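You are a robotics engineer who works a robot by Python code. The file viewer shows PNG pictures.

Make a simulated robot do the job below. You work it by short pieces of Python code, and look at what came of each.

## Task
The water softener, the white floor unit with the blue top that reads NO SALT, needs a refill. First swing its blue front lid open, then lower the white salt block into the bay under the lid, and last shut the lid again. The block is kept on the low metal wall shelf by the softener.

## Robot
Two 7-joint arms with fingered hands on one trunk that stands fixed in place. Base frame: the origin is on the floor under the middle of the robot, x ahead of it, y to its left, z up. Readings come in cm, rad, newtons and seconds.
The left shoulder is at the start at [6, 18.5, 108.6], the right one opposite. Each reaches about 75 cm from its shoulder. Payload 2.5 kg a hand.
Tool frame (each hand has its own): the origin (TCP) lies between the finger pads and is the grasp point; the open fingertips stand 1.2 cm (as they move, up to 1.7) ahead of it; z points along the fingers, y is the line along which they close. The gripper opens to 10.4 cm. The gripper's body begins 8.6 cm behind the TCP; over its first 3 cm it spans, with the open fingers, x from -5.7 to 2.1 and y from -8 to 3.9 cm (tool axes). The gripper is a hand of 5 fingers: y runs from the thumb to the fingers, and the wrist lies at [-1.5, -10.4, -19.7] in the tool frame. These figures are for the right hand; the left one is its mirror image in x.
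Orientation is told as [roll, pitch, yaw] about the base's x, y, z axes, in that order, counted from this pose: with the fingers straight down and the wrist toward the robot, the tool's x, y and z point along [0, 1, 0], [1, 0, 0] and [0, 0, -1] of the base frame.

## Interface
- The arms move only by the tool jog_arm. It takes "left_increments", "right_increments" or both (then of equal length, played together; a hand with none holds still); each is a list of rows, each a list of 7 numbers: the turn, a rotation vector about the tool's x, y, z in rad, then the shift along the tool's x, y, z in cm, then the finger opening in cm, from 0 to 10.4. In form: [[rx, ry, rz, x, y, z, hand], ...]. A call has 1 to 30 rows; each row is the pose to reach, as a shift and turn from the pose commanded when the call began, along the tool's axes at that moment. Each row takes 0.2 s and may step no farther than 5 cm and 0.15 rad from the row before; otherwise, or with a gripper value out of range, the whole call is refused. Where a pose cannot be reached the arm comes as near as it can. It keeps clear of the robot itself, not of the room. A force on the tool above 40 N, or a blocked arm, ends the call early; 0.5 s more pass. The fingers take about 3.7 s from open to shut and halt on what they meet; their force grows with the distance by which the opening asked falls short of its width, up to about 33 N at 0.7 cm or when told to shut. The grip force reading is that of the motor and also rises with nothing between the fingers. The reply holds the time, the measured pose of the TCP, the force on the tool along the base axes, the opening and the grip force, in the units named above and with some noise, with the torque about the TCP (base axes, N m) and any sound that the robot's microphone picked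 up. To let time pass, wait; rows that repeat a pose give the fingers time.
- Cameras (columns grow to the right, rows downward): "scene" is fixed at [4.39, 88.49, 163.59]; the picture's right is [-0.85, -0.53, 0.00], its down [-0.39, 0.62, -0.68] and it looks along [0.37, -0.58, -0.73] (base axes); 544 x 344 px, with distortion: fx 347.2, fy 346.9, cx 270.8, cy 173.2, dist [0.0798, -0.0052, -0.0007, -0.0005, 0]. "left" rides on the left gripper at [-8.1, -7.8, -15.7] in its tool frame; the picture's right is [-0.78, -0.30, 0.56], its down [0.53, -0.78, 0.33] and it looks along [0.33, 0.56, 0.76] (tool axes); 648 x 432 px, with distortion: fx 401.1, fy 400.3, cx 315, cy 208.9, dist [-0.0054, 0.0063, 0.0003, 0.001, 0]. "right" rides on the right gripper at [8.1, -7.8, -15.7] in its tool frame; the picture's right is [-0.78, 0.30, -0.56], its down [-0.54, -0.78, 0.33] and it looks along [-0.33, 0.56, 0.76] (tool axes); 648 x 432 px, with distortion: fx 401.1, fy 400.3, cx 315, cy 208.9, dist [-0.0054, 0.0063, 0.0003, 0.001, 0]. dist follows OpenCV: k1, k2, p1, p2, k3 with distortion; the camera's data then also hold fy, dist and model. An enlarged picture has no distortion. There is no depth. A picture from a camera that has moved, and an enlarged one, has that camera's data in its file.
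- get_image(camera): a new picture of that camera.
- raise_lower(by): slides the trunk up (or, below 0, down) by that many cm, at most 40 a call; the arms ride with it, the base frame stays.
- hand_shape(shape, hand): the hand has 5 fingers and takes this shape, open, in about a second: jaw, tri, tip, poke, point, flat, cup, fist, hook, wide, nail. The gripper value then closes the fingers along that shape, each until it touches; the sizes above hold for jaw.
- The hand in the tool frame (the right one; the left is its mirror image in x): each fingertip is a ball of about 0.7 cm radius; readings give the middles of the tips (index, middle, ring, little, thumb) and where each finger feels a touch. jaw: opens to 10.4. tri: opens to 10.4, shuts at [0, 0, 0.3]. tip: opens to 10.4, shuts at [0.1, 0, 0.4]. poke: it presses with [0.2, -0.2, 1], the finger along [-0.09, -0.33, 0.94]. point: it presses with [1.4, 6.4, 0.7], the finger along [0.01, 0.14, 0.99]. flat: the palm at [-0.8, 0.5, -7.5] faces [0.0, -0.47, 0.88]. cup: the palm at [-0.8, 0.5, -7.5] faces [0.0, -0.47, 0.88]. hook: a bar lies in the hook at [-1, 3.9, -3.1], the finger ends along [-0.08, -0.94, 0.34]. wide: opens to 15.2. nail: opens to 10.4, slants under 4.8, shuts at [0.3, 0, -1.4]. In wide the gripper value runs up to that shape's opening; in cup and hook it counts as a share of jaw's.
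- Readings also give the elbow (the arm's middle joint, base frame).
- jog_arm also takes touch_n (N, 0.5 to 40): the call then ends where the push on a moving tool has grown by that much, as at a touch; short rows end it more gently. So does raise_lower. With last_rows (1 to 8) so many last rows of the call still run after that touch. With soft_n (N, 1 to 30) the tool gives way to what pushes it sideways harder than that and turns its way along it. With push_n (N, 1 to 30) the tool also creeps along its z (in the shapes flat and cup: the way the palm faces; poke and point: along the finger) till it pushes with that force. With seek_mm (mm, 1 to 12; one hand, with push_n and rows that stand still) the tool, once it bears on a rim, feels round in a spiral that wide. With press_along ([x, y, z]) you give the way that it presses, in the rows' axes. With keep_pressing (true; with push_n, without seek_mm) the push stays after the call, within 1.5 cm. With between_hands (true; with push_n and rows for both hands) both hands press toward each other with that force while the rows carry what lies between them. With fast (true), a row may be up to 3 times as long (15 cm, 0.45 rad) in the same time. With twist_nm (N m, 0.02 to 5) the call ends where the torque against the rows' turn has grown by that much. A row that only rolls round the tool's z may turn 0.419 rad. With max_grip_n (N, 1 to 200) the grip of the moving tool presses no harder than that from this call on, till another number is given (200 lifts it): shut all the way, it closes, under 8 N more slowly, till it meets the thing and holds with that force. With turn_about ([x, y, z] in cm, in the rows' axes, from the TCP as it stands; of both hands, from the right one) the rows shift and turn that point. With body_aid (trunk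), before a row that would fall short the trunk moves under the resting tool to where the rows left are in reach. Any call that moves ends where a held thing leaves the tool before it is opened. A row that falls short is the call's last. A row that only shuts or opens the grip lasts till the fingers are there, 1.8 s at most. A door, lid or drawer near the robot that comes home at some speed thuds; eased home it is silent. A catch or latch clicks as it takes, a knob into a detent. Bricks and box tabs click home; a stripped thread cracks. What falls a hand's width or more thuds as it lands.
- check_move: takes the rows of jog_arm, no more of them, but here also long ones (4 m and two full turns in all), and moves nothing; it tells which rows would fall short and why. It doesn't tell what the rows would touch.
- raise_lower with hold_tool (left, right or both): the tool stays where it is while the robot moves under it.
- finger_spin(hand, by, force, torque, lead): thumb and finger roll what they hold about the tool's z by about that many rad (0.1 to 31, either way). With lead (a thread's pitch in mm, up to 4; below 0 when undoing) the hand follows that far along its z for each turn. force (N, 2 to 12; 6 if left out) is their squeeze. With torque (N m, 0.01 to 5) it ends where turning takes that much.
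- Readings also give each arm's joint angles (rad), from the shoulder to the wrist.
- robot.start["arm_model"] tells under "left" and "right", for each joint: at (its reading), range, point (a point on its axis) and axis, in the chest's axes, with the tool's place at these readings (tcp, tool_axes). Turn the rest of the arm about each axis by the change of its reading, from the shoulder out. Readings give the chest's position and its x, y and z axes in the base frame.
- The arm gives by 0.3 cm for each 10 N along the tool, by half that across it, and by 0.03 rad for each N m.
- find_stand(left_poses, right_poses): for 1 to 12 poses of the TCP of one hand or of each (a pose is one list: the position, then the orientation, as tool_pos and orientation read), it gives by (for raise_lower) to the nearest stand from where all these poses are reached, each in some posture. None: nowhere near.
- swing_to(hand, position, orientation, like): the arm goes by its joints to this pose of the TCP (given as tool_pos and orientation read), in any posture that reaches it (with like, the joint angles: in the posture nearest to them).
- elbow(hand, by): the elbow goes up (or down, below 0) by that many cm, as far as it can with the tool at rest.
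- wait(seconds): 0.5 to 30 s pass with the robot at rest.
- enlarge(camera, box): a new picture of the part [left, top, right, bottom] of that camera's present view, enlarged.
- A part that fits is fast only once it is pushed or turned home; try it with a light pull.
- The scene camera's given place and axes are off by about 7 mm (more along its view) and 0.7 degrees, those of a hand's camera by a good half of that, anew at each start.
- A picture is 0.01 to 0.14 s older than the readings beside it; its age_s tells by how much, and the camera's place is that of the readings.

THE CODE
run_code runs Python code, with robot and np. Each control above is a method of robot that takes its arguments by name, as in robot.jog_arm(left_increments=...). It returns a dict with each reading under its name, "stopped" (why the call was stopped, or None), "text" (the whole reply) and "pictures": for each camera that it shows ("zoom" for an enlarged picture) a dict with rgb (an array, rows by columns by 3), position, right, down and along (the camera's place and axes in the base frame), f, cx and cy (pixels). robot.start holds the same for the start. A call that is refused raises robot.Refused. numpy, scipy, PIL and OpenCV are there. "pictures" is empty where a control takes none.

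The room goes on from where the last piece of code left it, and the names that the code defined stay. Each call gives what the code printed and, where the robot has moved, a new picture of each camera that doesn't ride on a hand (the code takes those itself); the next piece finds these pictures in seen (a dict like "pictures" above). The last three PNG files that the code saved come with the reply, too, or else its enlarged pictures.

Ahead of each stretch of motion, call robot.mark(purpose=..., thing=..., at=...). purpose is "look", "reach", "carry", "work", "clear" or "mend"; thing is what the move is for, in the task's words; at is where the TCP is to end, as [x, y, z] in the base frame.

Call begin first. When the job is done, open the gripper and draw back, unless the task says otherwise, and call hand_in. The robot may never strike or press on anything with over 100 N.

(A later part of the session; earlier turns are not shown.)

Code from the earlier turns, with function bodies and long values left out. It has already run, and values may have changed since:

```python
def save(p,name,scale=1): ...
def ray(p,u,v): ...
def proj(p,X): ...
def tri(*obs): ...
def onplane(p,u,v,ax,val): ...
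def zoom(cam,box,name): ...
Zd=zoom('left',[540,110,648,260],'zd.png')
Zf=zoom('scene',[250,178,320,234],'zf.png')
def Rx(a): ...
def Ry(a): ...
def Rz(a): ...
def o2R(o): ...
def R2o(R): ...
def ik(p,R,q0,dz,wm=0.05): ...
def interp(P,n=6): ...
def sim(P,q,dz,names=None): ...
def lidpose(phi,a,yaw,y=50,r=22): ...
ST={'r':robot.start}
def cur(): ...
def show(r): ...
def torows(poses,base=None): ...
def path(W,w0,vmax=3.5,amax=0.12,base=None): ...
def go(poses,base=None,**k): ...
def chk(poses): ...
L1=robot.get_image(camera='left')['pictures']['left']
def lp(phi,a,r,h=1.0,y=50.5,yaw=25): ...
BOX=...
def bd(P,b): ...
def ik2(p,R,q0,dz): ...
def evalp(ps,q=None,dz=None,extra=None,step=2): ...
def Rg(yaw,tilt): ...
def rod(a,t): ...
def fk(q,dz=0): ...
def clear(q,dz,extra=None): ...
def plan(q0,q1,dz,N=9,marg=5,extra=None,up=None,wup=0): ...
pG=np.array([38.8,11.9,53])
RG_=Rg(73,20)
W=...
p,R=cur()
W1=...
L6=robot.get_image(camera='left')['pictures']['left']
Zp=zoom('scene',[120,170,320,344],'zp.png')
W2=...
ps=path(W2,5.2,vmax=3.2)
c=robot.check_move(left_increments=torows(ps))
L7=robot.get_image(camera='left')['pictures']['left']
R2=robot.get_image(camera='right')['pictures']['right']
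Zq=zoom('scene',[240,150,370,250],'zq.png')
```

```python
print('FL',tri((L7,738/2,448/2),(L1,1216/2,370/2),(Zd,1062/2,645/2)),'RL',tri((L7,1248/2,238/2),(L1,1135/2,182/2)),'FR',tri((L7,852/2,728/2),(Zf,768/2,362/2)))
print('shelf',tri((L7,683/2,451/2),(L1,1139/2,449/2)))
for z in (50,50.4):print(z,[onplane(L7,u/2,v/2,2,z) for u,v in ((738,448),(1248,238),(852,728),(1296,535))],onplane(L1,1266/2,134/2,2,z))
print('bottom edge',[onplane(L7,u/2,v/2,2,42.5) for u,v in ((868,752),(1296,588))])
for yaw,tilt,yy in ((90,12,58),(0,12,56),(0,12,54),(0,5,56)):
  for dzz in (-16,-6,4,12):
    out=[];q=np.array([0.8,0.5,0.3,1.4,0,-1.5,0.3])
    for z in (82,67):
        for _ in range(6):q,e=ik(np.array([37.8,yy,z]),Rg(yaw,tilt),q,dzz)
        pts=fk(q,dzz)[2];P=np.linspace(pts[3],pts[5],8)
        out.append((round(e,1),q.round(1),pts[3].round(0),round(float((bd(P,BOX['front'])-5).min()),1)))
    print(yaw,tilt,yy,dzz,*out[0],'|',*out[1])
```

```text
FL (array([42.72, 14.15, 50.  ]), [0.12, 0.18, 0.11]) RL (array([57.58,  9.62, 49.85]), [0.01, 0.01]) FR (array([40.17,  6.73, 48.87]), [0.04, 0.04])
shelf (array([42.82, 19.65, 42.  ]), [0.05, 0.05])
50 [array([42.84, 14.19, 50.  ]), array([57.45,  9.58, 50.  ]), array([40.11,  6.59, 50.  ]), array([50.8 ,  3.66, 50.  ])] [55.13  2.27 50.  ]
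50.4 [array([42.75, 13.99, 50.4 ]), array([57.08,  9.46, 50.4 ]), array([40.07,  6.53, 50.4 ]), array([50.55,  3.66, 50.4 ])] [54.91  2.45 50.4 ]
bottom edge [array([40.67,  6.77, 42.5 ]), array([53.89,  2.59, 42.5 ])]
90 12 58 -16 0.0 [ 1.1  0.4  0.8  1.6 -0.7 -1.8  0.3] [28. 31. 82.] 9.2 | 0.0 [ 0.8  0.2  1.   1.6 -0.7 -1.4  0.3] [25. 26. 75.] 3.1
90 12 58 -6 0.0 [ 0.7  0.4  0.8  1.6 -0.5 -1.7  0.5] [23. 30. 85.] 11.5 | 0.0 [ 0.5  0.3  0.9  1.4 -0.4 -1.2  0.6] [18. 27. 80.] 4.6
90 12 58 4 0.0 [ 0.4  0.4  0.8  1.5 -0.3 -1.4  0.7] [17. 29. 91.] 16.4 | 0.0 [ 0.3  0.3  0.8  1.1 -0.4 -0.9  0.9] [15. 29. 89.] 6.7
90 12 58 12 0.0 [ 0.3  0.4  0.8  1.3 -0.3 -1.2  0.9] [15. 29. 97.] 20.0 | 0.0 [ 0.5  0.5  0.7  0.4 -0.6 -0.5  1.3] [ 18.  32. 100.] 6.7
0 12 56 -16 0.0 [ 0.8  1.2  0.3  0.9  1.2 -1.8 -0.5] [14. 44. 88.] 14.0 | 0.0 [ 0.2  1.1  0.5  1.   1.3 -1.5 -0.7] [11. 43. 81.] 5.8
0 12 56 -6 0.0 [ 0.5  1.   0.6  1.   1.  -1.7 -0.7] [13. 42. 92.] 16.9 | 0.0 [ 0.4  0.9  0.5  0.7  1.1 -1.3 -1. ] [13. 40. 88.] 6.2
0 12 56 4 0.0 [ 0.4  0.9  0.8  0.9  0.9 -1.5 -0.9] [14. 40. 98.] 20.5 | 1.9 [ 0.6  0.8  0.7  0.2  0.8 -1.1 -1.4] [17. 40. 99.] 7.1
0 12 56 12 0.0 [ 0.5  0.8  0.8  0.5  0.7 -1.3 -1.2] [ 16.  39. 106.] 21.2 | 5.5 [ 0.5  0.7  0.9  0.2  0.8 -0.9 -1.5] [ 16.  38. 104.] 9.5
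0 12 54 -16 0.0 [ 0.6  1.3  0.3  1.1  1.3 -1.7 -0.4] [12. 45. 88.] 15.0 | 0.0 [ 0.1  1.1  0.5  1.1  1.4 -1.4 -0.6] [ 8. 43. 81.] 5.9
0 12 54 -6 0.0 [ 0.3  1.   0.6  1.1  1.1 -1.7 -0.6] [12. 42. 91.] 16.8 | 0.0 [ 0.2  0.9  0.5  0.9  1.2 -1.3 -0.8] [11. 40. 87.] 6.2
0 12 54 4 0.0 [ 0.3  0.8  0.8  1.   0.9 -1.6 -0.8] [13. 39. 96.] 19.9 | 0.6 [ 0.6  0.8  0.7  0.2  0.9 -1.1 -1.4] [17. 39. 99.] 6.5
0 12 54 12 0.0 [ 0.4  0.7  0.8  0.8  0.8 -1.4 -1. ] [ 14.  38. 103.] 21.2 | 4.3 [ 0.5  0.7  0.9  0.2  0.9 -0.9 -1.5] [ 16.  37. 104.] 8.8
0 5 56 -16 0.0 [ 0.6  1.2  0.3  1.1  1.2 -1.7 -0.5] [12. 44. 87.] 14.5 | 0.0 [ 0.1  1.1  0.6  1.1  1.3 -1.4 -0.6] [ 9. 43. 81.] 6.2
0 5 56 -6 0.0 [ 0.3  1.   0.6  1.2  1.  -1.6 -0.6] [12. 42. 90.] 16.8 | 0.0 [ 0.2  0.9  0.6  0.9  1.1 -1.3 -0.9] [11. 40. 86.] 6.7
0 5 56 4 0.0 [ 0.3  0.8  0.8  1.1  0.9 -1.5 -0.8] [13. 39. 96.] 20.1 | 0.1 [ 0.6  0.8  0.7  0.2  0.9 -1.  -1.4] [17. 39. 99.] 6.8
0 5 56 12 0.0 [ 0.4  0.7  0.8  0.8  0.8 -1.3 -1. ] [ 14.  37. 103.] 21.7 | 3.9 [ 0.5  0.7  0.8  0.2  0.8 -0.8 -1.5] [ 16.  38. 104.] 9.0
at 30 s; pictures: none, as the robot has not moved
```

```python
pB=np.array([49.35,8.05,46.8]);RB=Rg(72.7,12)
ps=path([([45.8,9.15,50.5],Rg(72.7,14),10.4),(pB,RB,10.0)],10.4,vmax=2.0)
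evalp(ps);c=robot.check_move(left_increments=torows(ps));print(c['text']);assert 'every row' in c['text']
robot.mark(purpose='reach',thing='white salt block',at=list(map(float,pB)))
r=go(ps)
L8=robot.get_image(camera='left')['pictures']['left'];save(L8,'l8.png',2)
Zr=zoom('scene',[240,160,340,240],'zr.png');save(Zr,'zr.png',2)
```

```text
0 [39.1 11.5 53. ] e0.0 [-0.01 -0.01 -0.57  1.88 -0.72 -1.7   1.79] elb [ 7. 17. 66.] [(2.8, 'upshelf', 25), (9.1, 'lowshelf', 8)]
2 [42.1 10.4 52.3] e0.0 [ 0.12 -0.07 -0.54  1.7  -0.7  -1.7   1.77] elb [11. 16. 66.] [(2.6, 'upshelf', 25), (7.7, 'lowshelf', 8)]
4 [45.3  9.3 50.8] e0.0 [ 0.25 -0.13 -0.52  1.46 -0.67 -1.65  1.8 ] elb [14. 14. 67.] [(4.0, 'upshelf', 31), (6.3, 'lowshelf', 8)]
6 [48.   8.4 48.5] e0.0 [ 0.37 -0.17 -0.5   1.19 -0.64 -1.56  1.86] elb [17. 13. 69.] [(4.1, 'lowshelf', 8), (4.1, 'upshelf', 31)]
8 [49.4  8.  46.8] e0.0 [ 0.45 -0.2  -0.5   1.01 -0.62 -1.48  1.92] elb [19. 12. 70.] [(2.4, 'lowshelf', 8), (5.3, 'upshelf', 31)]
every row is in reach
left fingertips at the last pose, as now bent (base frame): [[51.8, 13.4, 46.7], [50.3, 14.0, 46.2], [48.6, 14.5, 46.3], [46.7, 14.7, 47.7], [47.7, 2.3, 46.6]]
time_s: 32.4
left_tool_pos: [49.43, 8.24, 47.13]
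left_orientation: [-0.215, -0.004, 1.267]
left_ft_force: [-2.5, 3.0, 6.9]
left_moment: [0.07, 0.03, 0.0]
left_width: 10.05
left_gripper_force: 0.1
left_shape: jaw
left_fingertips: [[-0.56, 5.97, 0.29], [1.04, 5.75, 0.42], [2.75, 5.69, -0.03], [4.37, 5.89, -1.97], [-0.08, -5.98, 0.15]]
left_touch: [[-0.69, 4.12, -2.85], -, -, [4.53, 4.02, -4.0], [-0.18, -3.89, -3.03]]
left_joint angles: [0.56, -0.037, -0.841, 1.042, -0.284, -1.585, 2.098]
left_elbow: [21.24, 15.96, 70.48]
left joints allow a turn about the tool's z of: [3.316, -0.524]
trunk travel left (down, up): [-48.1, 36.9]
chest position: [0.22, 0.04, 92.56]
zr.png (346, 544, 3) 1502.4 189.2 57.0
at 32 s; pictures: scene, l8.png, zr.png
```

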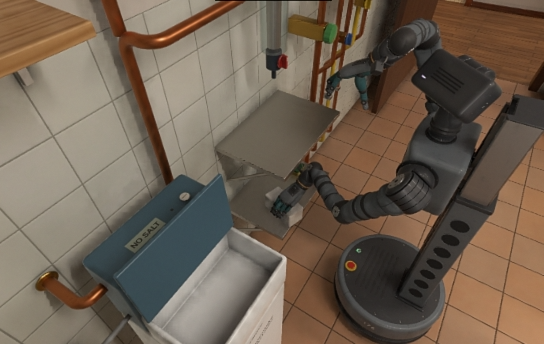

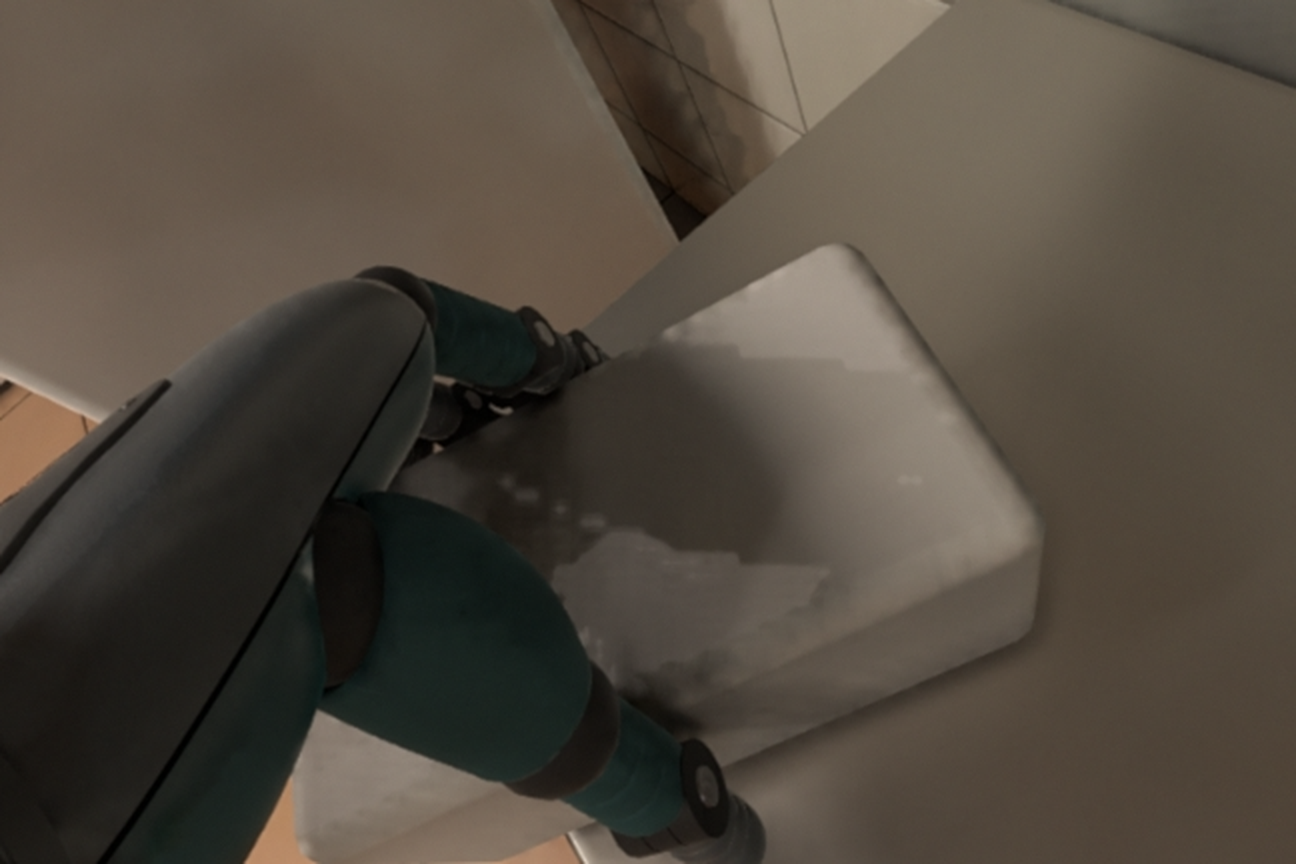

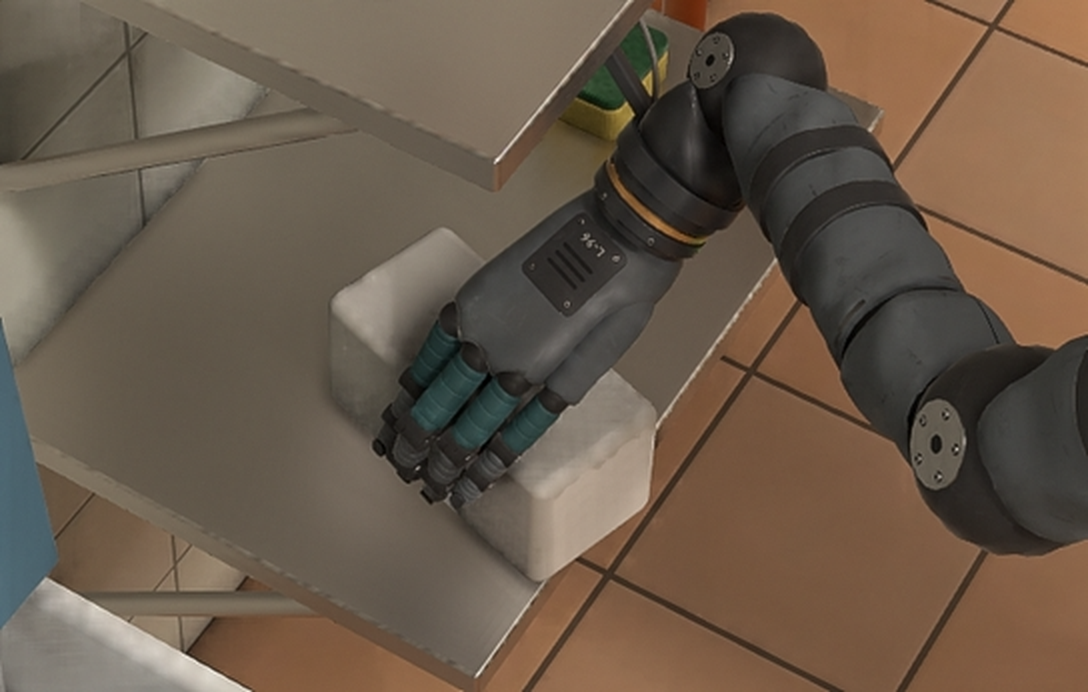

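```python
def cam_tool(P,r):
    p=np.array(r['left_tool_pos']);R=o2R(r['left_orientation']);C=dict(P)
    C['position']=R.T@(np.array(P['position'])-p)
    for k in ('right','down','along'):C[k]=R.T@np.array(P[k])
    return C
CT=cam_tool(L8,ST['r']);print(CT['position'])
for w,pip,dip,ip in ((10.4,(541,333),(589,352),(709,790)),(5.2,(550,345),(608,396),(684,728)),(3.6,(555,355),(616,418),(677,693)),(2.3,(561,370),(625,437),(668,668))):
    print(w,'PIP',onplane(CT,pip[0]/2,pip[1]/2,0,-1.9),'DIP',onplane(CT,dip[0]/2,dip[1]/2,0,-1.6),'IP',onplane(CT,ip[0]/2,ip[1]/2,0,-1.1))
print([onplane(L8,u/2,v/2,2,50) for u,v in ((842,236),(1046,528),(296,850))])
Zs=zoom('left',[200,130,340,250],'zs.png');save(Zs,'zs.png',2)
Zt=zoom('left',[240,310,400,432],'zt.png');save(Zt,'zt.png',2)
```

```text
[ -8.11  -7.72 -15.67]
10.4 PIP [-1.9   3.81 -4.25] DIP [-1.6   4.89 -1.65] IP [-1.1  -5.41 -2.2 ]
5.2 PIP [-1.9   3.58 -4.04] DIP [-1.6   3.53 -1.51] IP [-1.1  -4.34 -2.34]
3.6 PIP [-1.9   3.32 -3.97] DIP [-1.6   2.84 -1.52] IP [-1.1  -3.67 -2.16]
2.3 PIP [-1.9   2.91 -3.93] DIP [-1.6   2.32 -1.42] IP [-1.1  -3.18 -2.17]
[array([57.75,  9.45, 50.  ]), array([55.55,  2.31, 50.  ]), array([41.06,  7.09, 50.  ])]
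zs.png (436, 648, 3) 1453.3 487.3 286.8
zt.png (436, 648, 3) 1428.8 306.5 -360.9
at 32 s; pictures: zs.png, zt.png
```

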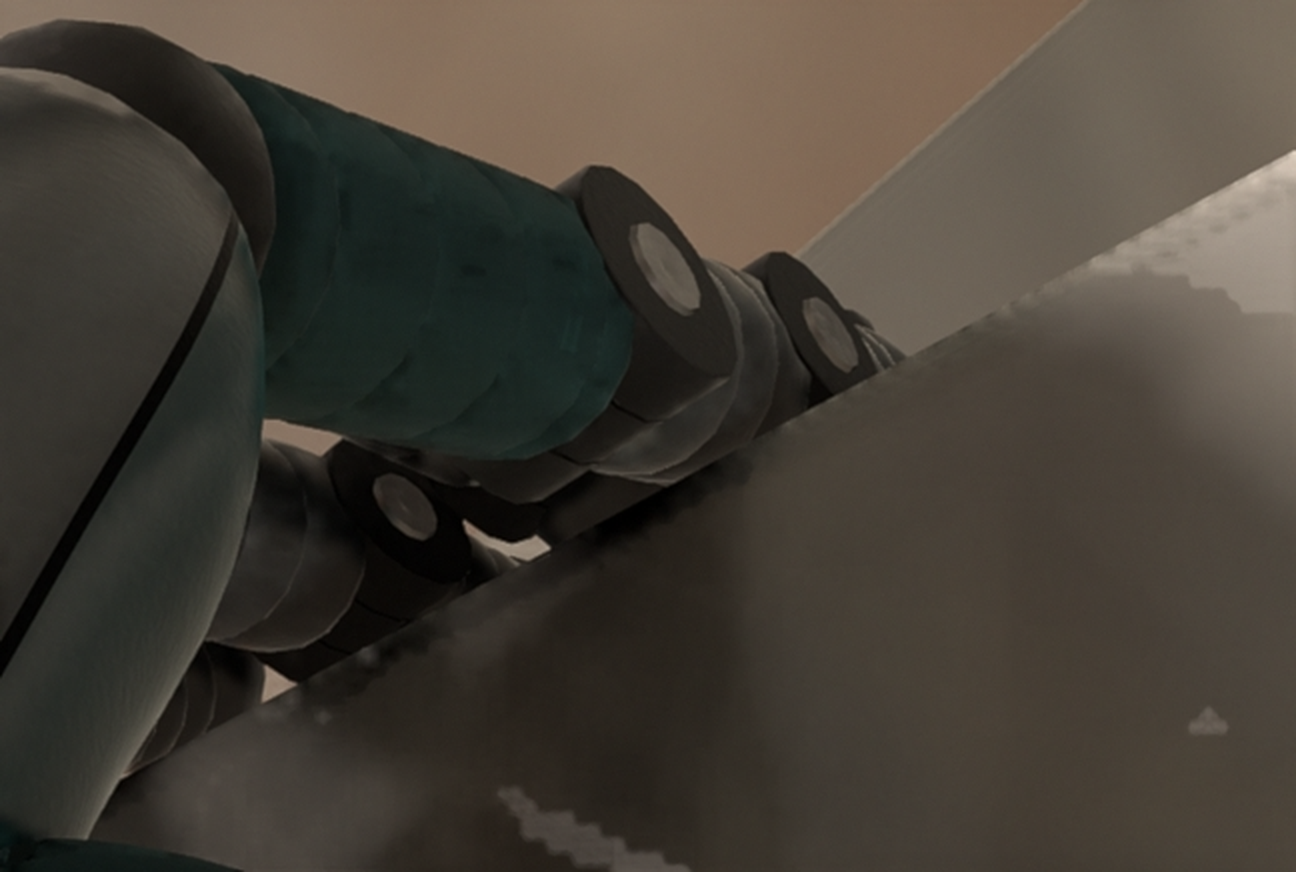

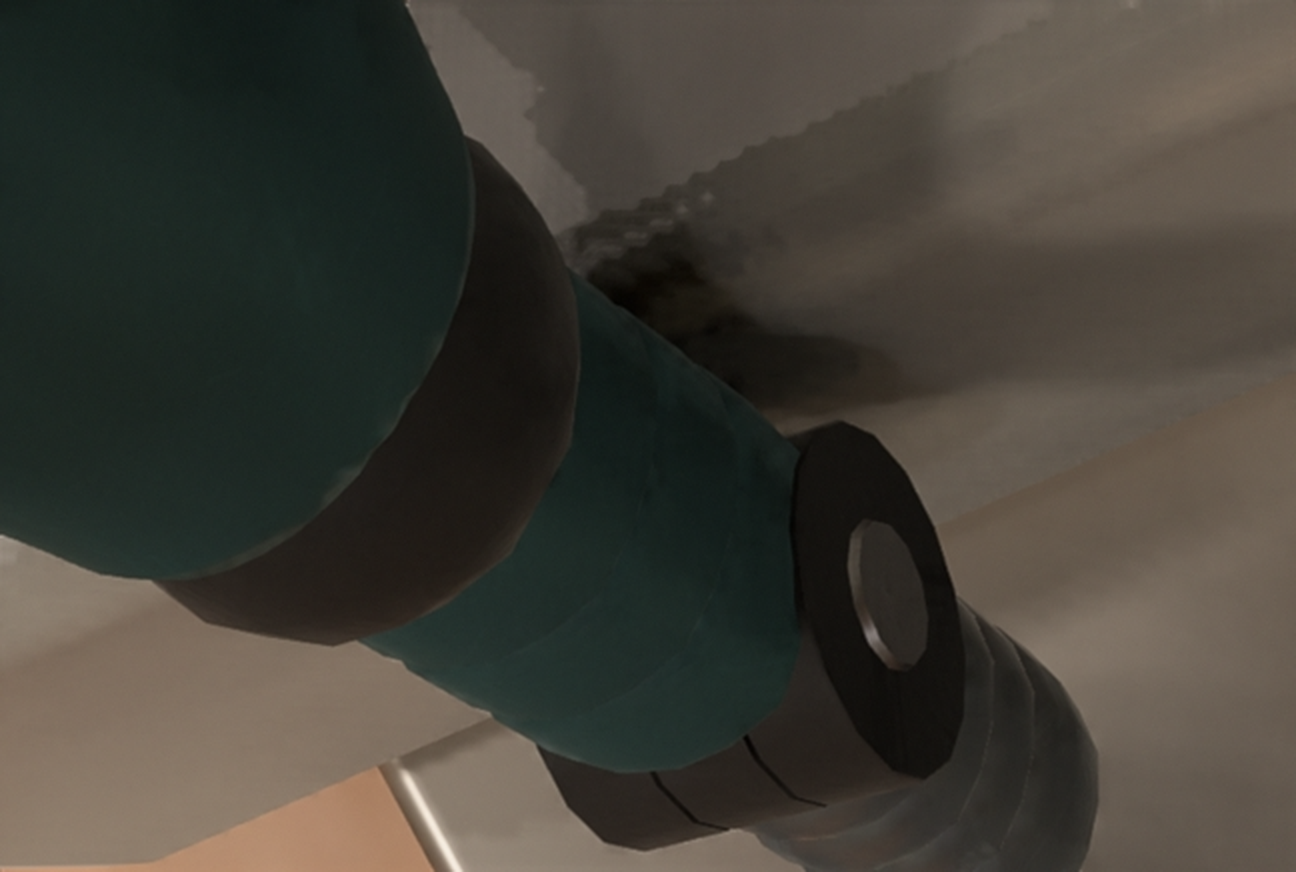

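```python
p,R=cur()
robot.mark(purpose='reach',thing='white salt block',at=[49.4,8.2,48.2])
r=go([(p+[0,0,0.8],R,10.0),(p+[0,0,1.35],R,9.6),(p+[0,0,1.35],R,0)],max_grip_n=200)
L9=robot.get_image(camera='left')['pictures']['left'];save(L9,'l9.png',2)
Zr=zoom('scene',[240,160,340,240],'zr.png');save(Zr,'zr.png',2)
```

```text
time_s: 33.9
left_tool_pos: [49.4, 8.17, 47.97]
left_orientation: [-0.21, -0.003, 1.265]
left_ft_force: [2.1, 2.2, -2.8]
left_moment: [0.12, -0.04, -0.05]
left_width: 9.1
left_gripper_force: 17.8
left_shape: jaw
left_fingertips: [[-0.6, 5.33, 0.5], [1.13, 4.82, 0.52], [2.72, 4.99, 0.01], [4.29, 5.33, -1.68], [-0.1, -4.6, 0.45]]
left_touch: [[-0.64, 4.12, -1.79], -, -, [4.55, 4.07, -2.89], [-0.07, -3.93, -2.02]]
left_joint angles: [0.579, -0.017, -0.871, 1.082, -0.246, -1.627, 2.098]
left_elbow: [21.94, 16.28, 70.78]
left joints allow a turn about the tool's z of: [3.491, -0.698]
trunk travel left (down, up): [-48.1, 36.9]
chest position: [0.51, 0.14, 92.76]
zr.png (346, 544, 3) 1502.4 189.2 57.0
at 34 s; pictures: scene, l9.png, zr.png
```

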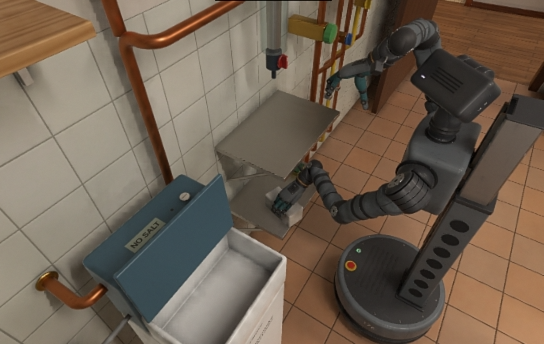

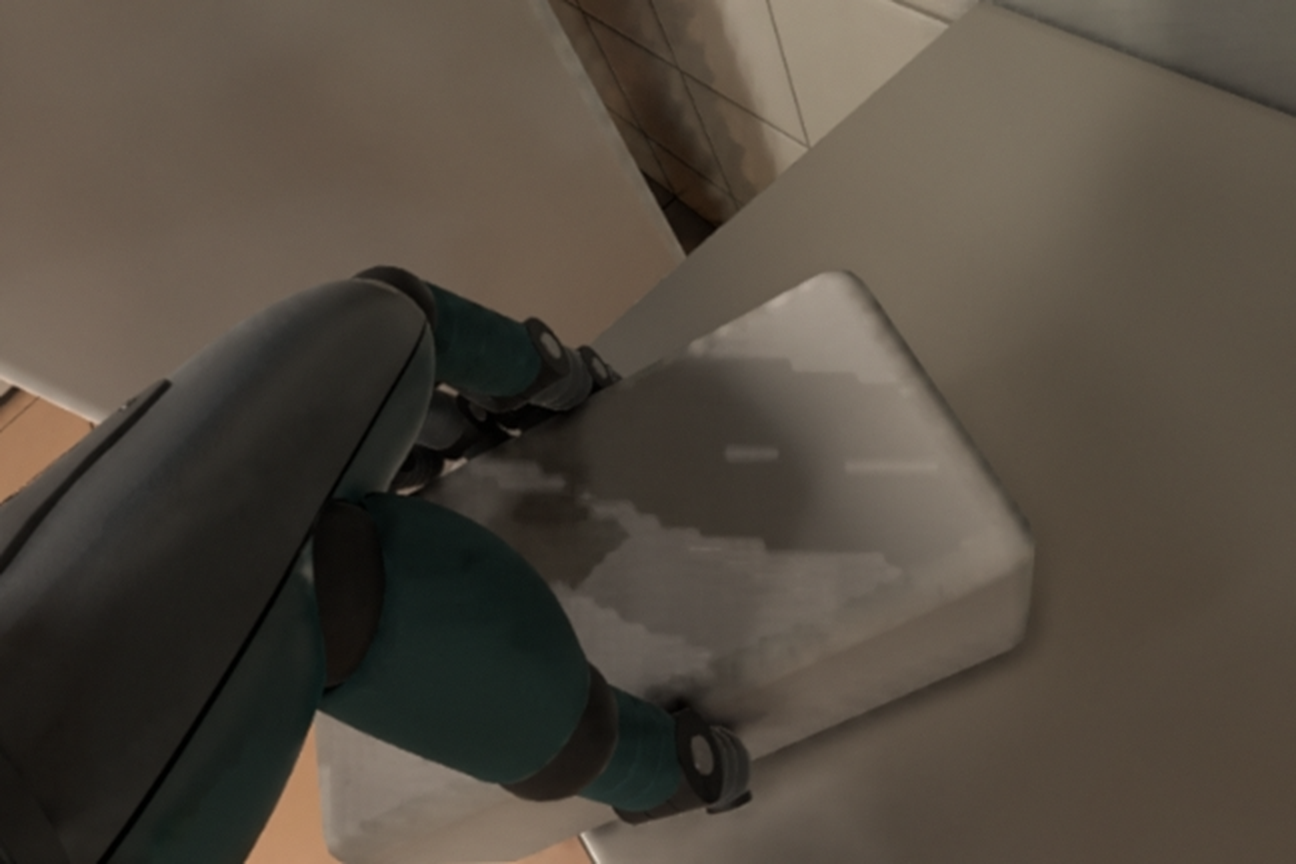

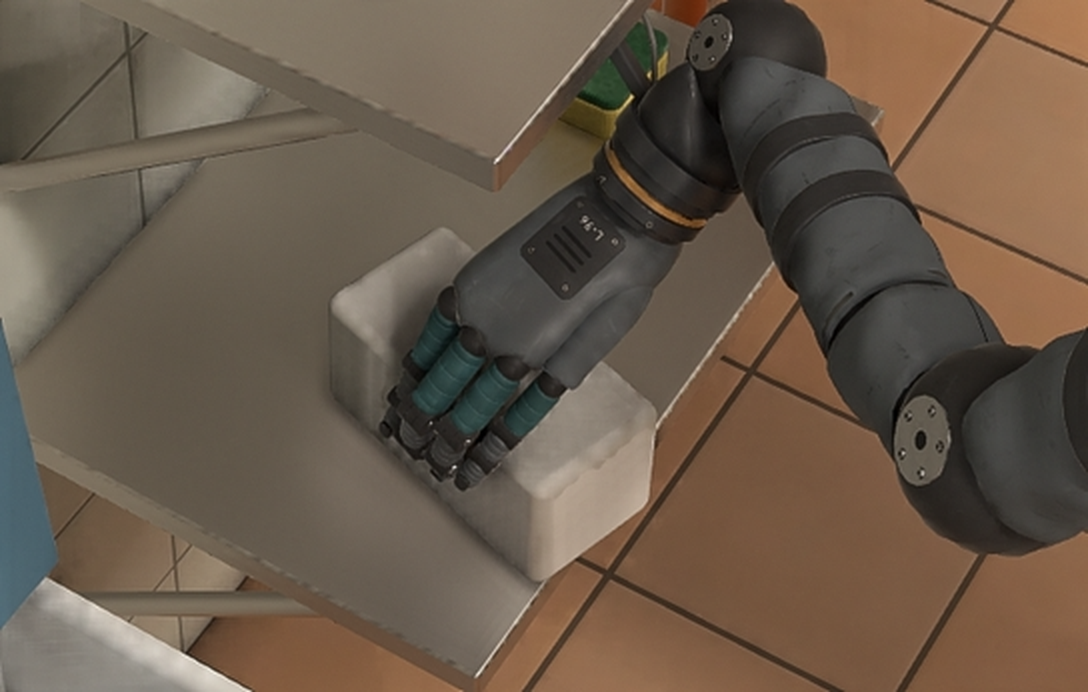

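```python
show(robot.wait(seconds=0.7))
```

```text
time_s: 34.6
left_tool_pos: [49.4, 8.21, 47.97]
left_orientation: [-0.208, -0.007, 1.266]
left_ft_force: [1.7, 3.6, -2.5]
left_mean force: [2.04, 2.53, -2.5]
left_moment: [0.17, 0.06, -0.19]
left_width: 8.82
left_gripper_force: 23.3
left_shape: jaw
left_fingertips: [[-0.68, 5.11, 0.48], [1.12, 4.72, 0.53], [2.72, 4.99, 0.01], [4.29, 5.33, -1.68], [0.0, -4.55, 0.4]]
left_touch: [[-0.75, 4.03, -1.78], [1.07, 4.03, 0.43], -, [4.44, 4.04, -2.92], [-0.11, -3.96, -1.99]]
left_joint angles: [0.579, -0.019, -0.871, 1.08, -0.248, -1.628, 2.096]
left_elbow: [21.83, 16.44, 70.59]
trunk travel left (down, up): [-48.1, 36.9]
chest position: [0.52, 0.15, 92.76]
at 35 s; pictures: scene
```

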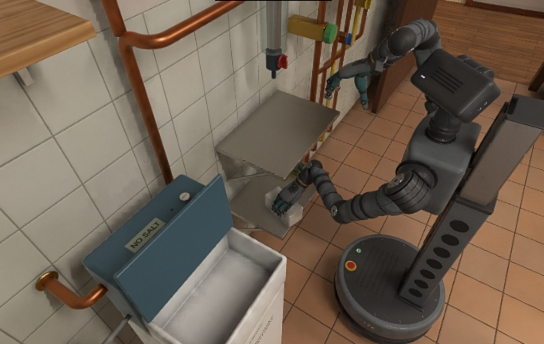

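```python
p,R=cur()
robot.mark(purpose='carry',thing='white salt block',at=[49.4,8.2,50.2])
r=go([(p+[0,0,z],R,0) for z in (0.1,0.25,0.45,0.7,1.0,1.4,1.9,2.3,2.5)])
L10=robot.get_image(camera='left')['pictures']['left'];save(L10,'l10.png',2)
Zr=zoom('scene',[240,160,340,240],'zr.png');save(Zr,'zr.png',2)
```

```text
time_s: 37.0
left_tool_pos: [49.45, 8.22, 50.74]
left_orientation: [-0.209, 0.002, 1.267]
left_ft_force: [0.2, 0.2, -19.2]
left_moment: [-0.01, 0.04, -0.01]
left_width: 8.75
left_gripper_force: 32.9
left_shape: jaw
left_fingertips: [[-0.48, 4.86, 0.44], [1.06, 4.62, 0.56], [2.72, 4.99, 0.01], [4.21, 5.07, -1.52], [-0.2, -4.31, 0.53]]
left_touch: [[-0.64, 4.19, -1.7], [1.06, 4.12, 0.46], -, [4.47, 3.97, -2.5], [-0.25, -3.82, -1.77]]
left_joint angles: [0.578, 0.009, -0.85, 1.215, -0.241, -1.728, 2.049]
left_elbow: [22.02, 17.14, 70.6]
left joints allow a turn about the tool's z of: [2.269, -0.873]
trunk travel left (down, up): [-48.1, 36.9]
chest position: [0.51, -0.04, 92.64]
zr.png (346, 544, 3) 1502.4 189.2 57.0
at 37 s; pictures: scene, l10.png, zr.png
```

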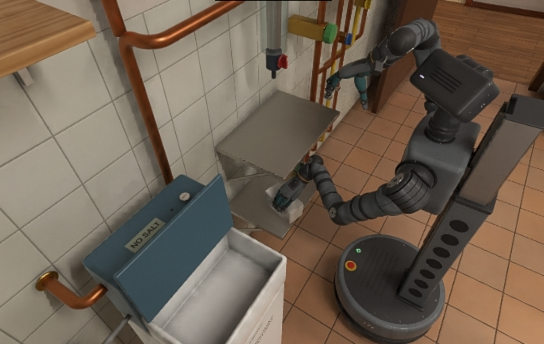

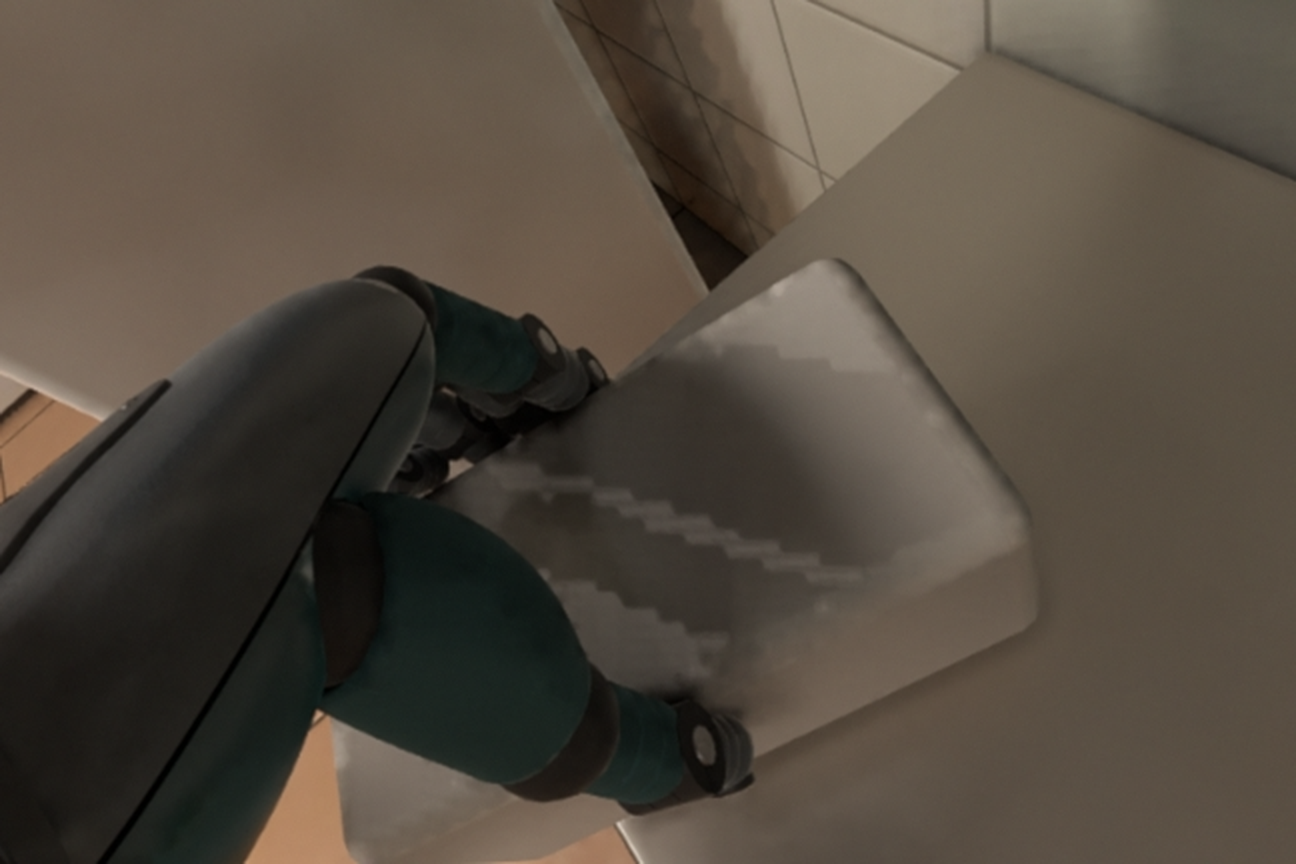

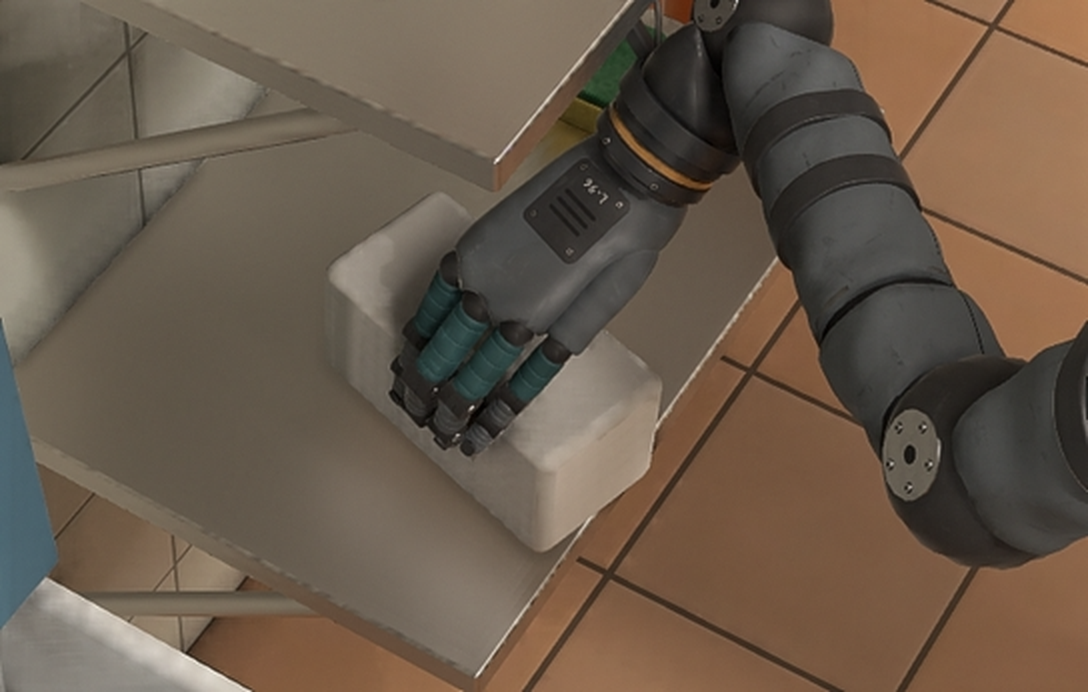

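```python
p,R=cur()
g=np.array([[x,y,z] for x in (-7.8,-4,0,4,7.8) for y in (-4,4) for z in (-6,1.8)])
BL=(g@Rz(-17.3).T)@R
W=[([45.5,14,51],Rg(68,12),0),([42,23,52],Rg(52,12),0),([41.5,30,58],Rg(30,12),0),([41.5,31,66],Rg(15,12),0)]
psA=path(W,0,vmax=2.2,amax=0.08);print(len(psA));q=evalp(psA,extra=BL);chk(psA)
for up in (4,8,12,17):
    print(up,clear(q,-16+up,BL)[0])
b=(np.array([41.5,31,83.]),Rg(15,12))
psB=path([([38.5,40,83.5],Rg(6,12),0),([38,56,83],Rg(0,12),0)],0,vmax=2.2,base=b)
q=evalp(psB,q=q,dz=1,extra=BL)
for dn in (4,8,12,16):
    print(dn,clear(q,1-dn,BL)[0])
```

```text
18
0 [48.9  8.9 50.8] e0.0 [ 0.57  0.03 -0.85  1.24 -0.23 -1.72  2.04] elb [22. 18. 71.] [(1.5, 'upshelf', 31), (2.3, 'lowshelf', 53)]
2 [46.6 12.1 50.9] e0.0 [ 0.47  0.17 -0.84  1.47 -0.22 -1.75  1.99] elb [19. 22. 69.] [(2.4, 'lowshelf', 45), (2.7, 'upshelf', 31)]
4 [44.6 15.9 51.1] e0.0 [ 0.37  0.34 -0.81  1.67 -0.18 -1.72  1.92] elb [17. 26. 69.] [(2.6, 'lowshelf', 45), (4.1, 'upshelf', 25)]
6 [42.8 19.9 51.5] e0.0 [ 0.28  0.54 -0.77  1.84 -0.09 -1.62  1.84] elb [14. 31. 70.] [(3.0, 'lowshelf', 49), (3.7, 'upshelf', 25)]
8 [41.9 23.9 52.3] e0.0 [ 0.2   0.76 -0.71  1.95  0.03 -1.44  1.75] elb [12. 36. 73.] [(3.3, 'upshelf', 25), (3.8, 'lowshelf', 49)]
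10 [41.6 27.4 54.3] e0.0 [ 0.16  0.98 -0.64  2.01  0.2  -1.25  1.64] elb [10. 40. 77.] [(2.6, 'upshelf', 25), (5.8, 'lowshelf', 53)]
12 [41.5 29.8 57.3] e0.0 [ 0.14  1.19 -0.59  2.05  0.4  -1.06  1.52] elb [ 9. 43. 82.] [(2.8, 'upshelf', 25), (4.5, 'rside', 39)]
14 [41.5 30.7 61.2] e0.0 [ 0.16  1.37 -0.55  2.09  0.62 -0.91  1.36] elb [ 9. 45. 87.] [(3.6, 'rside', 39), (4.5, 'upshelf', 25)]
16 [41.5 31.  65.1] e0.0 [ 0.21  1.51 -0.52  2.11  0.85 -0.82  1.19] elb [ 8. 45. 90.] [(3.4, 'rside', 39), (5.4, 'rear', 39)]
17 [41.5 31.  66. ] e0.0 [ 0.22  1.53 -0.51  2.11  0.91 -0.81  1.15] elb [ 8. 46. 91.] [(3.4, 'rside', 39), (5.2, 'rear', 39)]
every row is in reach
left fingertips at the last pose, as now bent (base frame): [[46.4, 31.5, 65.6], [45.7, 32.9, 65.3], [45.6, 34.7, 65.4], [45.3, 36.4, 66.7], [37.4, 29.4, 65.5]]
4 [ 5.46 21.69  8.83  3.43 35.72  5.    4.95 20.13 23.99]
8 [ 3.41 25.65  8.84  3.43 36.33  5.    4.83 20.13 23.99]
12 [ 3.69 29.62  8.84  3.43 36.33  5.    4.83 20.13 23.99]
17 [ 3.39 34.59  9.1   4.04 36.39  5.    4.83 20.13 23.99]
0 [41.2 31.7 83.1] e0.0 [ 0.21  1.59 -0.52  2.1   0.94 -0.74  1.13] elb [  8.  46. 109.] [(3.5, 'rside', 39), (4.3, 'upshelf', 53)]
2 [39.7 35.1 83.3] e0.0 [ 0.17  1.78 -0.63  2.03  1.16 -0.46  0.93] elb [  7.  45. 114.] [(2.5, 'rside', 39), (4.3, 'lid', 11)]
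4 [38.6 39.1 83.5] e0.0 [ 0.26  1.85 -0.78  1.91  1.68 -0.34  0.35] elb [  6.  45. 116.] [(2.7, 'rside', 43), (3.9, 'lid', 7)]
6 [38.3 43.2 83.5] e0.0 [ 0.47  1.8  -0.95  1.73  2.06 -0.44 -0.15] elb [  5.  45. 114.] [(2.7, 'rside', 45), (3.8, 'lid', 3)]
8 [38.1 47.3 83.4] e0.0 [ 0.58  1.75 -1.03  1.52  2.28 -0.58 -0.47] elb [  5.  45. 113.] [(2.6, 'rside', 49), (3.9, 'lid', 3)]
10 [38.  51.5 83.3] e0.0 [ 0.63  1.67 -1.04  1.27  2.38 -0.74 -0.68] elb [  6.  46. 111.] [(2.5, 'rside', 53), (4.0, 'lid', 3)]
12 [38.  55.2 83.1] e0.0 [ 0.67  1.56 -0.99  1.    2.37 -0.92 -0.81] elb [  8.  46. 109.] [(3.8, 'rside', 53), (4.0, 'lid', 3)]
13 [38. 56. 83.] e0.0 [ 0.69  1.53 -0.98  0.93  2.36 -0.96 -0.83] elb [  9.  45. 108.] [(4.0, 'lid', 3), (4.5, 'rear', 3)]
4 [27.92 41.28  4.29  3.89 12.1   2.1   1.6  33.27 29.46]
8 [27.81 38.42  2.4   3.89 12.1   2.1   1.6  33.27 29.46]
12 [27.99 35.78  2.4   3.89 12.09  2.1   2.   33.27 29.46]
16 [28.72 33.4   2.32  3.89 12.09  2.1   3.73 33.27 29.46]
at 37 s; pictures: scene
```

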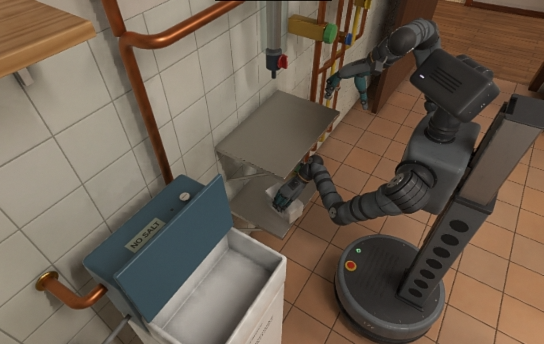

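```python
W=[([45,14,50.9],Rg(68,12),0),([41,23,52],Rg(52,12),0),([40.5,29.5,58],Rg(32,12),0),([40.5,30.5,68],Rg(17,12),0),([40,31.5,79],Rg(8,12),0),([38.8,36.5,84.3],Rg(4,12),0),([38.0,46,84.5],Rg(0,12),0),([37.8,55.5,83],Rg(0,12),0)]
psA=path(W,0,vmax=2.8,amax=0.10);print(len(psA));q=evalp(psA,extra=BL);chk(psA[:30])
chk(psA[1::2]+[(np.array([37.8,55.5,z]),Rg(0,12),0) for z in (80,76,72,68,66)])
q=evalp([(np.array([37.8,55.5,z]),Rg(0,12),8.5) for z in (80,76,72,68,66)],q=q,extra=BL,step=1)
```

```text
29
0 [48.7  9.  50.7] e0.0 [ 0.56  0.04 -0.85  1.25 -0.24 -1.73  2.04] elb [21. 18. 70.] [(1.6, 'upshelf', 31), (2.2, 'lowshelf', 53)]
2 [45.7 12.9 50.9] e0.0 [ 0.43  0.22 -0.84  1.53 -0.21 -1.76  1.98] elb [18. 23. 69.] [(2.3, 'lowshelf', 45), (3.4, 'upshelf', 31)]
4 [43.  17.7 51.2] e0.0 [ 0.31  0.44 -0.8   1.78 -0.15 -1.69  1.9 ] elb [15. 29. 69.] [(2.7, 'lowshelf', 49), (4.0, 'upshelf', 25)]
6 [41.  22.7 51.9] e0.0 [ 0.2   0.71 -0.73  1.96 -0.02 -1.51  1.8 ] elb [12. 35. 72.] [(3.4, 'lowshelf', 53), (3.8, 'upshelf', 25)]
8 [40.6 27.1 54.4] e0.0 [ 0.13  0.99 -0.65  2.05  0.19 -1.27  1.68] elb [10. 41. 77.] [(3.2, 'upshelf', 25), (5.9, 'lowshelf', 53)]
10 [40.5 29.7 58.8] e0.0 [ 0.12  1.27 -0.57  2.12  0.43 -1.04  1.54] elb [ 9. 44. 84.] [(4.0, 'upshelf', 25), (4.6, 'rside', 39)]
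12 [40.5 30.2 64.3] e0.0 [ 0.17  1.49 -0.52  2.18  0.71 -0.91  1.38] elb [ 8. 45. 90.] [(4.1, 'rside', 39), (6.4, 'upshelf', 25)]
14 [40.5 30.6 69.8] e0.0 [ 0.23  1.67 -0.45  2.19  1.02 -0.82  1.18] elb [ 7. 46. 95.] [(3.8, 'rside', 39), (5.8, 'upshelf', 56)]
16 [40.3 31.  75.2] e0.0 [ 0.32  1.8  -0.39  2.17  1.35 -0.8   0.94] elb [ 6. 45. 98.] [(3.6, 'rside', 39), (3.7, 'upshelf', 56)]
18 [39.8 32.1 80.5] e0.0 [ 0.45  1.86 -0.36  2.09  1.65 -0.89  0.67] elb [  5.  45. 100.] [(2.7, 'rside', 39), (4.7, 'upshelf', 55)]
20 [38.9 35.9 84.2] e0.0 [ 0.61  1.9  -0.43  1.94  1.88 -0.99  0.37] elb [  3.  44. 100.] [(3.4, 'rside', 37), (4.3, 'lid', 11)]
22 [38.3 41.4 84.5] e0.0 [ 0.71  1.88 -0.54  1.73  2.02 -1.06  0.05] elb [ 3. 45. 99.] [(3.8, 'lid', 7), (3.8, 'rside', 41)]
24 [38.  46.9 84.5] e0.0 [ 0.72  1.81 -0.54  1.47  2.06 -1.18 -0.18] elb [ 4. 45. 98.] [(3.7, 'rside', 49), (4.1, 'lid', 3)]
26 [37.8 52.3 83.7] e0.0 [ 0.7   1.66 -0.4   1.18  1.95 -1.36 -0.36] elb [ 6. 46. 95.] [(2.9, 'rside', 53), (4.2, 'lid', 3)]
28 [37.8 55.5 83. ] e0.0 [ 0.92  1.48 -0.34  0.95  1.68 -1.55 -0.47] elb [10. 45. 92.] [(4.0, 'rside', 53), (4.2, 'lid', 11)]
every row is in reach
left fingertips at the last pose, as now bent (base frame): [[42.7, 54.7, 82.6], [42.4, 56.3, 82.3], [42.8, 57.9, 82.5], [42.9, 59.7, 83.7], [33.5, 55.0, 82.5]]
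every row is in reach
left fingertips at the last pose, as now bent (base frame): [[42.7, 54.7, 65.6], [42.4, 56.3, 65.3], [42.8, 58.0, 65.5], [42.9, 59.8, 66.7], [33.5, 55.0, 65.5]]
0 [37.8 55.5 80. ] e0.0 [ 0.77  1.57 -0.49  1.    1.92 -1.36 -0.51] elb [ 8. 46. 93.] [(2.5, 'lid', 1), (3.0, 'rear', 1)]
1 [37.8 55.5 76. ] e0.0 [ 0.69  1.63 -0.66  1.03  2.12 -1.18 -0.6 ] elb [ 7. 46. 94.] [(2.5, 'lid', 1), (3.0, 'rear', 1)]
2 [37.8 55.5 72. ] e0.0 [ 0.62  1.62 -0.77  1.03  2.25 -1.05 -0.69] elb [ 7. 46. 93.] [(2.6, 'lid', 1), (2.7, 'front', 19)]
3 [37.8 55.5 68. ] e0.0 [ 0.57  1.58 -0.84  1.01  2.34 -0.96 -0.78] elb [ 8. 46. 92.] [(2.7, 'front', 19), (3.0, 'rear', 1)]
4 [37.8 55.5 66. ] e0.0 [ 0.54  1.55 -0.86  0.98  2.38 -0.93 -0.83] elb [ 8. 46. 92.] [(1.6, 'front', 22), (3.0, 'rear', 1)]
at 37 s; pictures: scene
```

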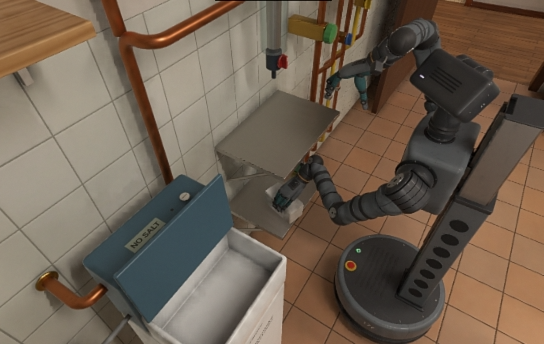

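```python
W[-1]=([38.0,56.5,83],Rg(0,12),0)
psA=path(W,0,vmax=2.8,amax=0.10);c=robot.check_move(left_increments=torows(psA));print(len(psA),c['text']);assert 'every row' in c['text']
robot.mark(purpose='carry',thing='white salt block',at=[38.0,56.5,83])
r=go(psA)
L11=robot.get_image(camera='left')['pictures']['left'];save(L11,'l11.png',2)
Zu=zoom('scene',[120,170,320,344],'zu.png');save(Zu,'zu.png',2)
```

```text
29 every row is in reach
left fingertips at the last pose, as now bent (base frame): [[42.9, 55.7, 82.6], [42.6, 57.3, 82.3], [43.0, 58.9, 82.5], [43.1, 60.7, 83.7], [33.7, 56.0, 82.5]]
time_s: 43.4
left_tool_pos: [38.46, 56.77, 83.16]
left_orientation: [-0.21, 0.003, 0.0]
left_ft_force: [-0.3, 0.5, -19.4]
left_moment: [-0.01, 0.04, 0.0]
left_width: 8.78
left_gripper_force: 33.0
left_shape: jaw
left_fingertips: [[-0.5, 4.96, 0.5], [1.13, 4.69, 0.45], [2.72, 4.99, 0.01], [4.21, 5.07, -1.52], [-0.11, -4.31, 0.42]]
left_touch: [[-0.58, 4.22, -1.71], [1.15, 4.18, 0.56], -, [4.32, 4.04, -2.51], [-0.14, -3.74, 0.36]]
left_joint angles: [1.04, 1.358, -0.202, 0.86, 1.429, -1.679, -0.518]
left_elbow: [12.29, 44.98, 91.38]
left joints allow a turn about the tool's z of: [0.175, -2.269]
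trunk travel left (down, up): [-48.1, 36.9]
chest position: [0.42, 0.59, 92.6]
zu.png (346, 544, 3) 701.5 372.4 6.4
at 43 s; pictures: scene, l11.png, zu.png
```

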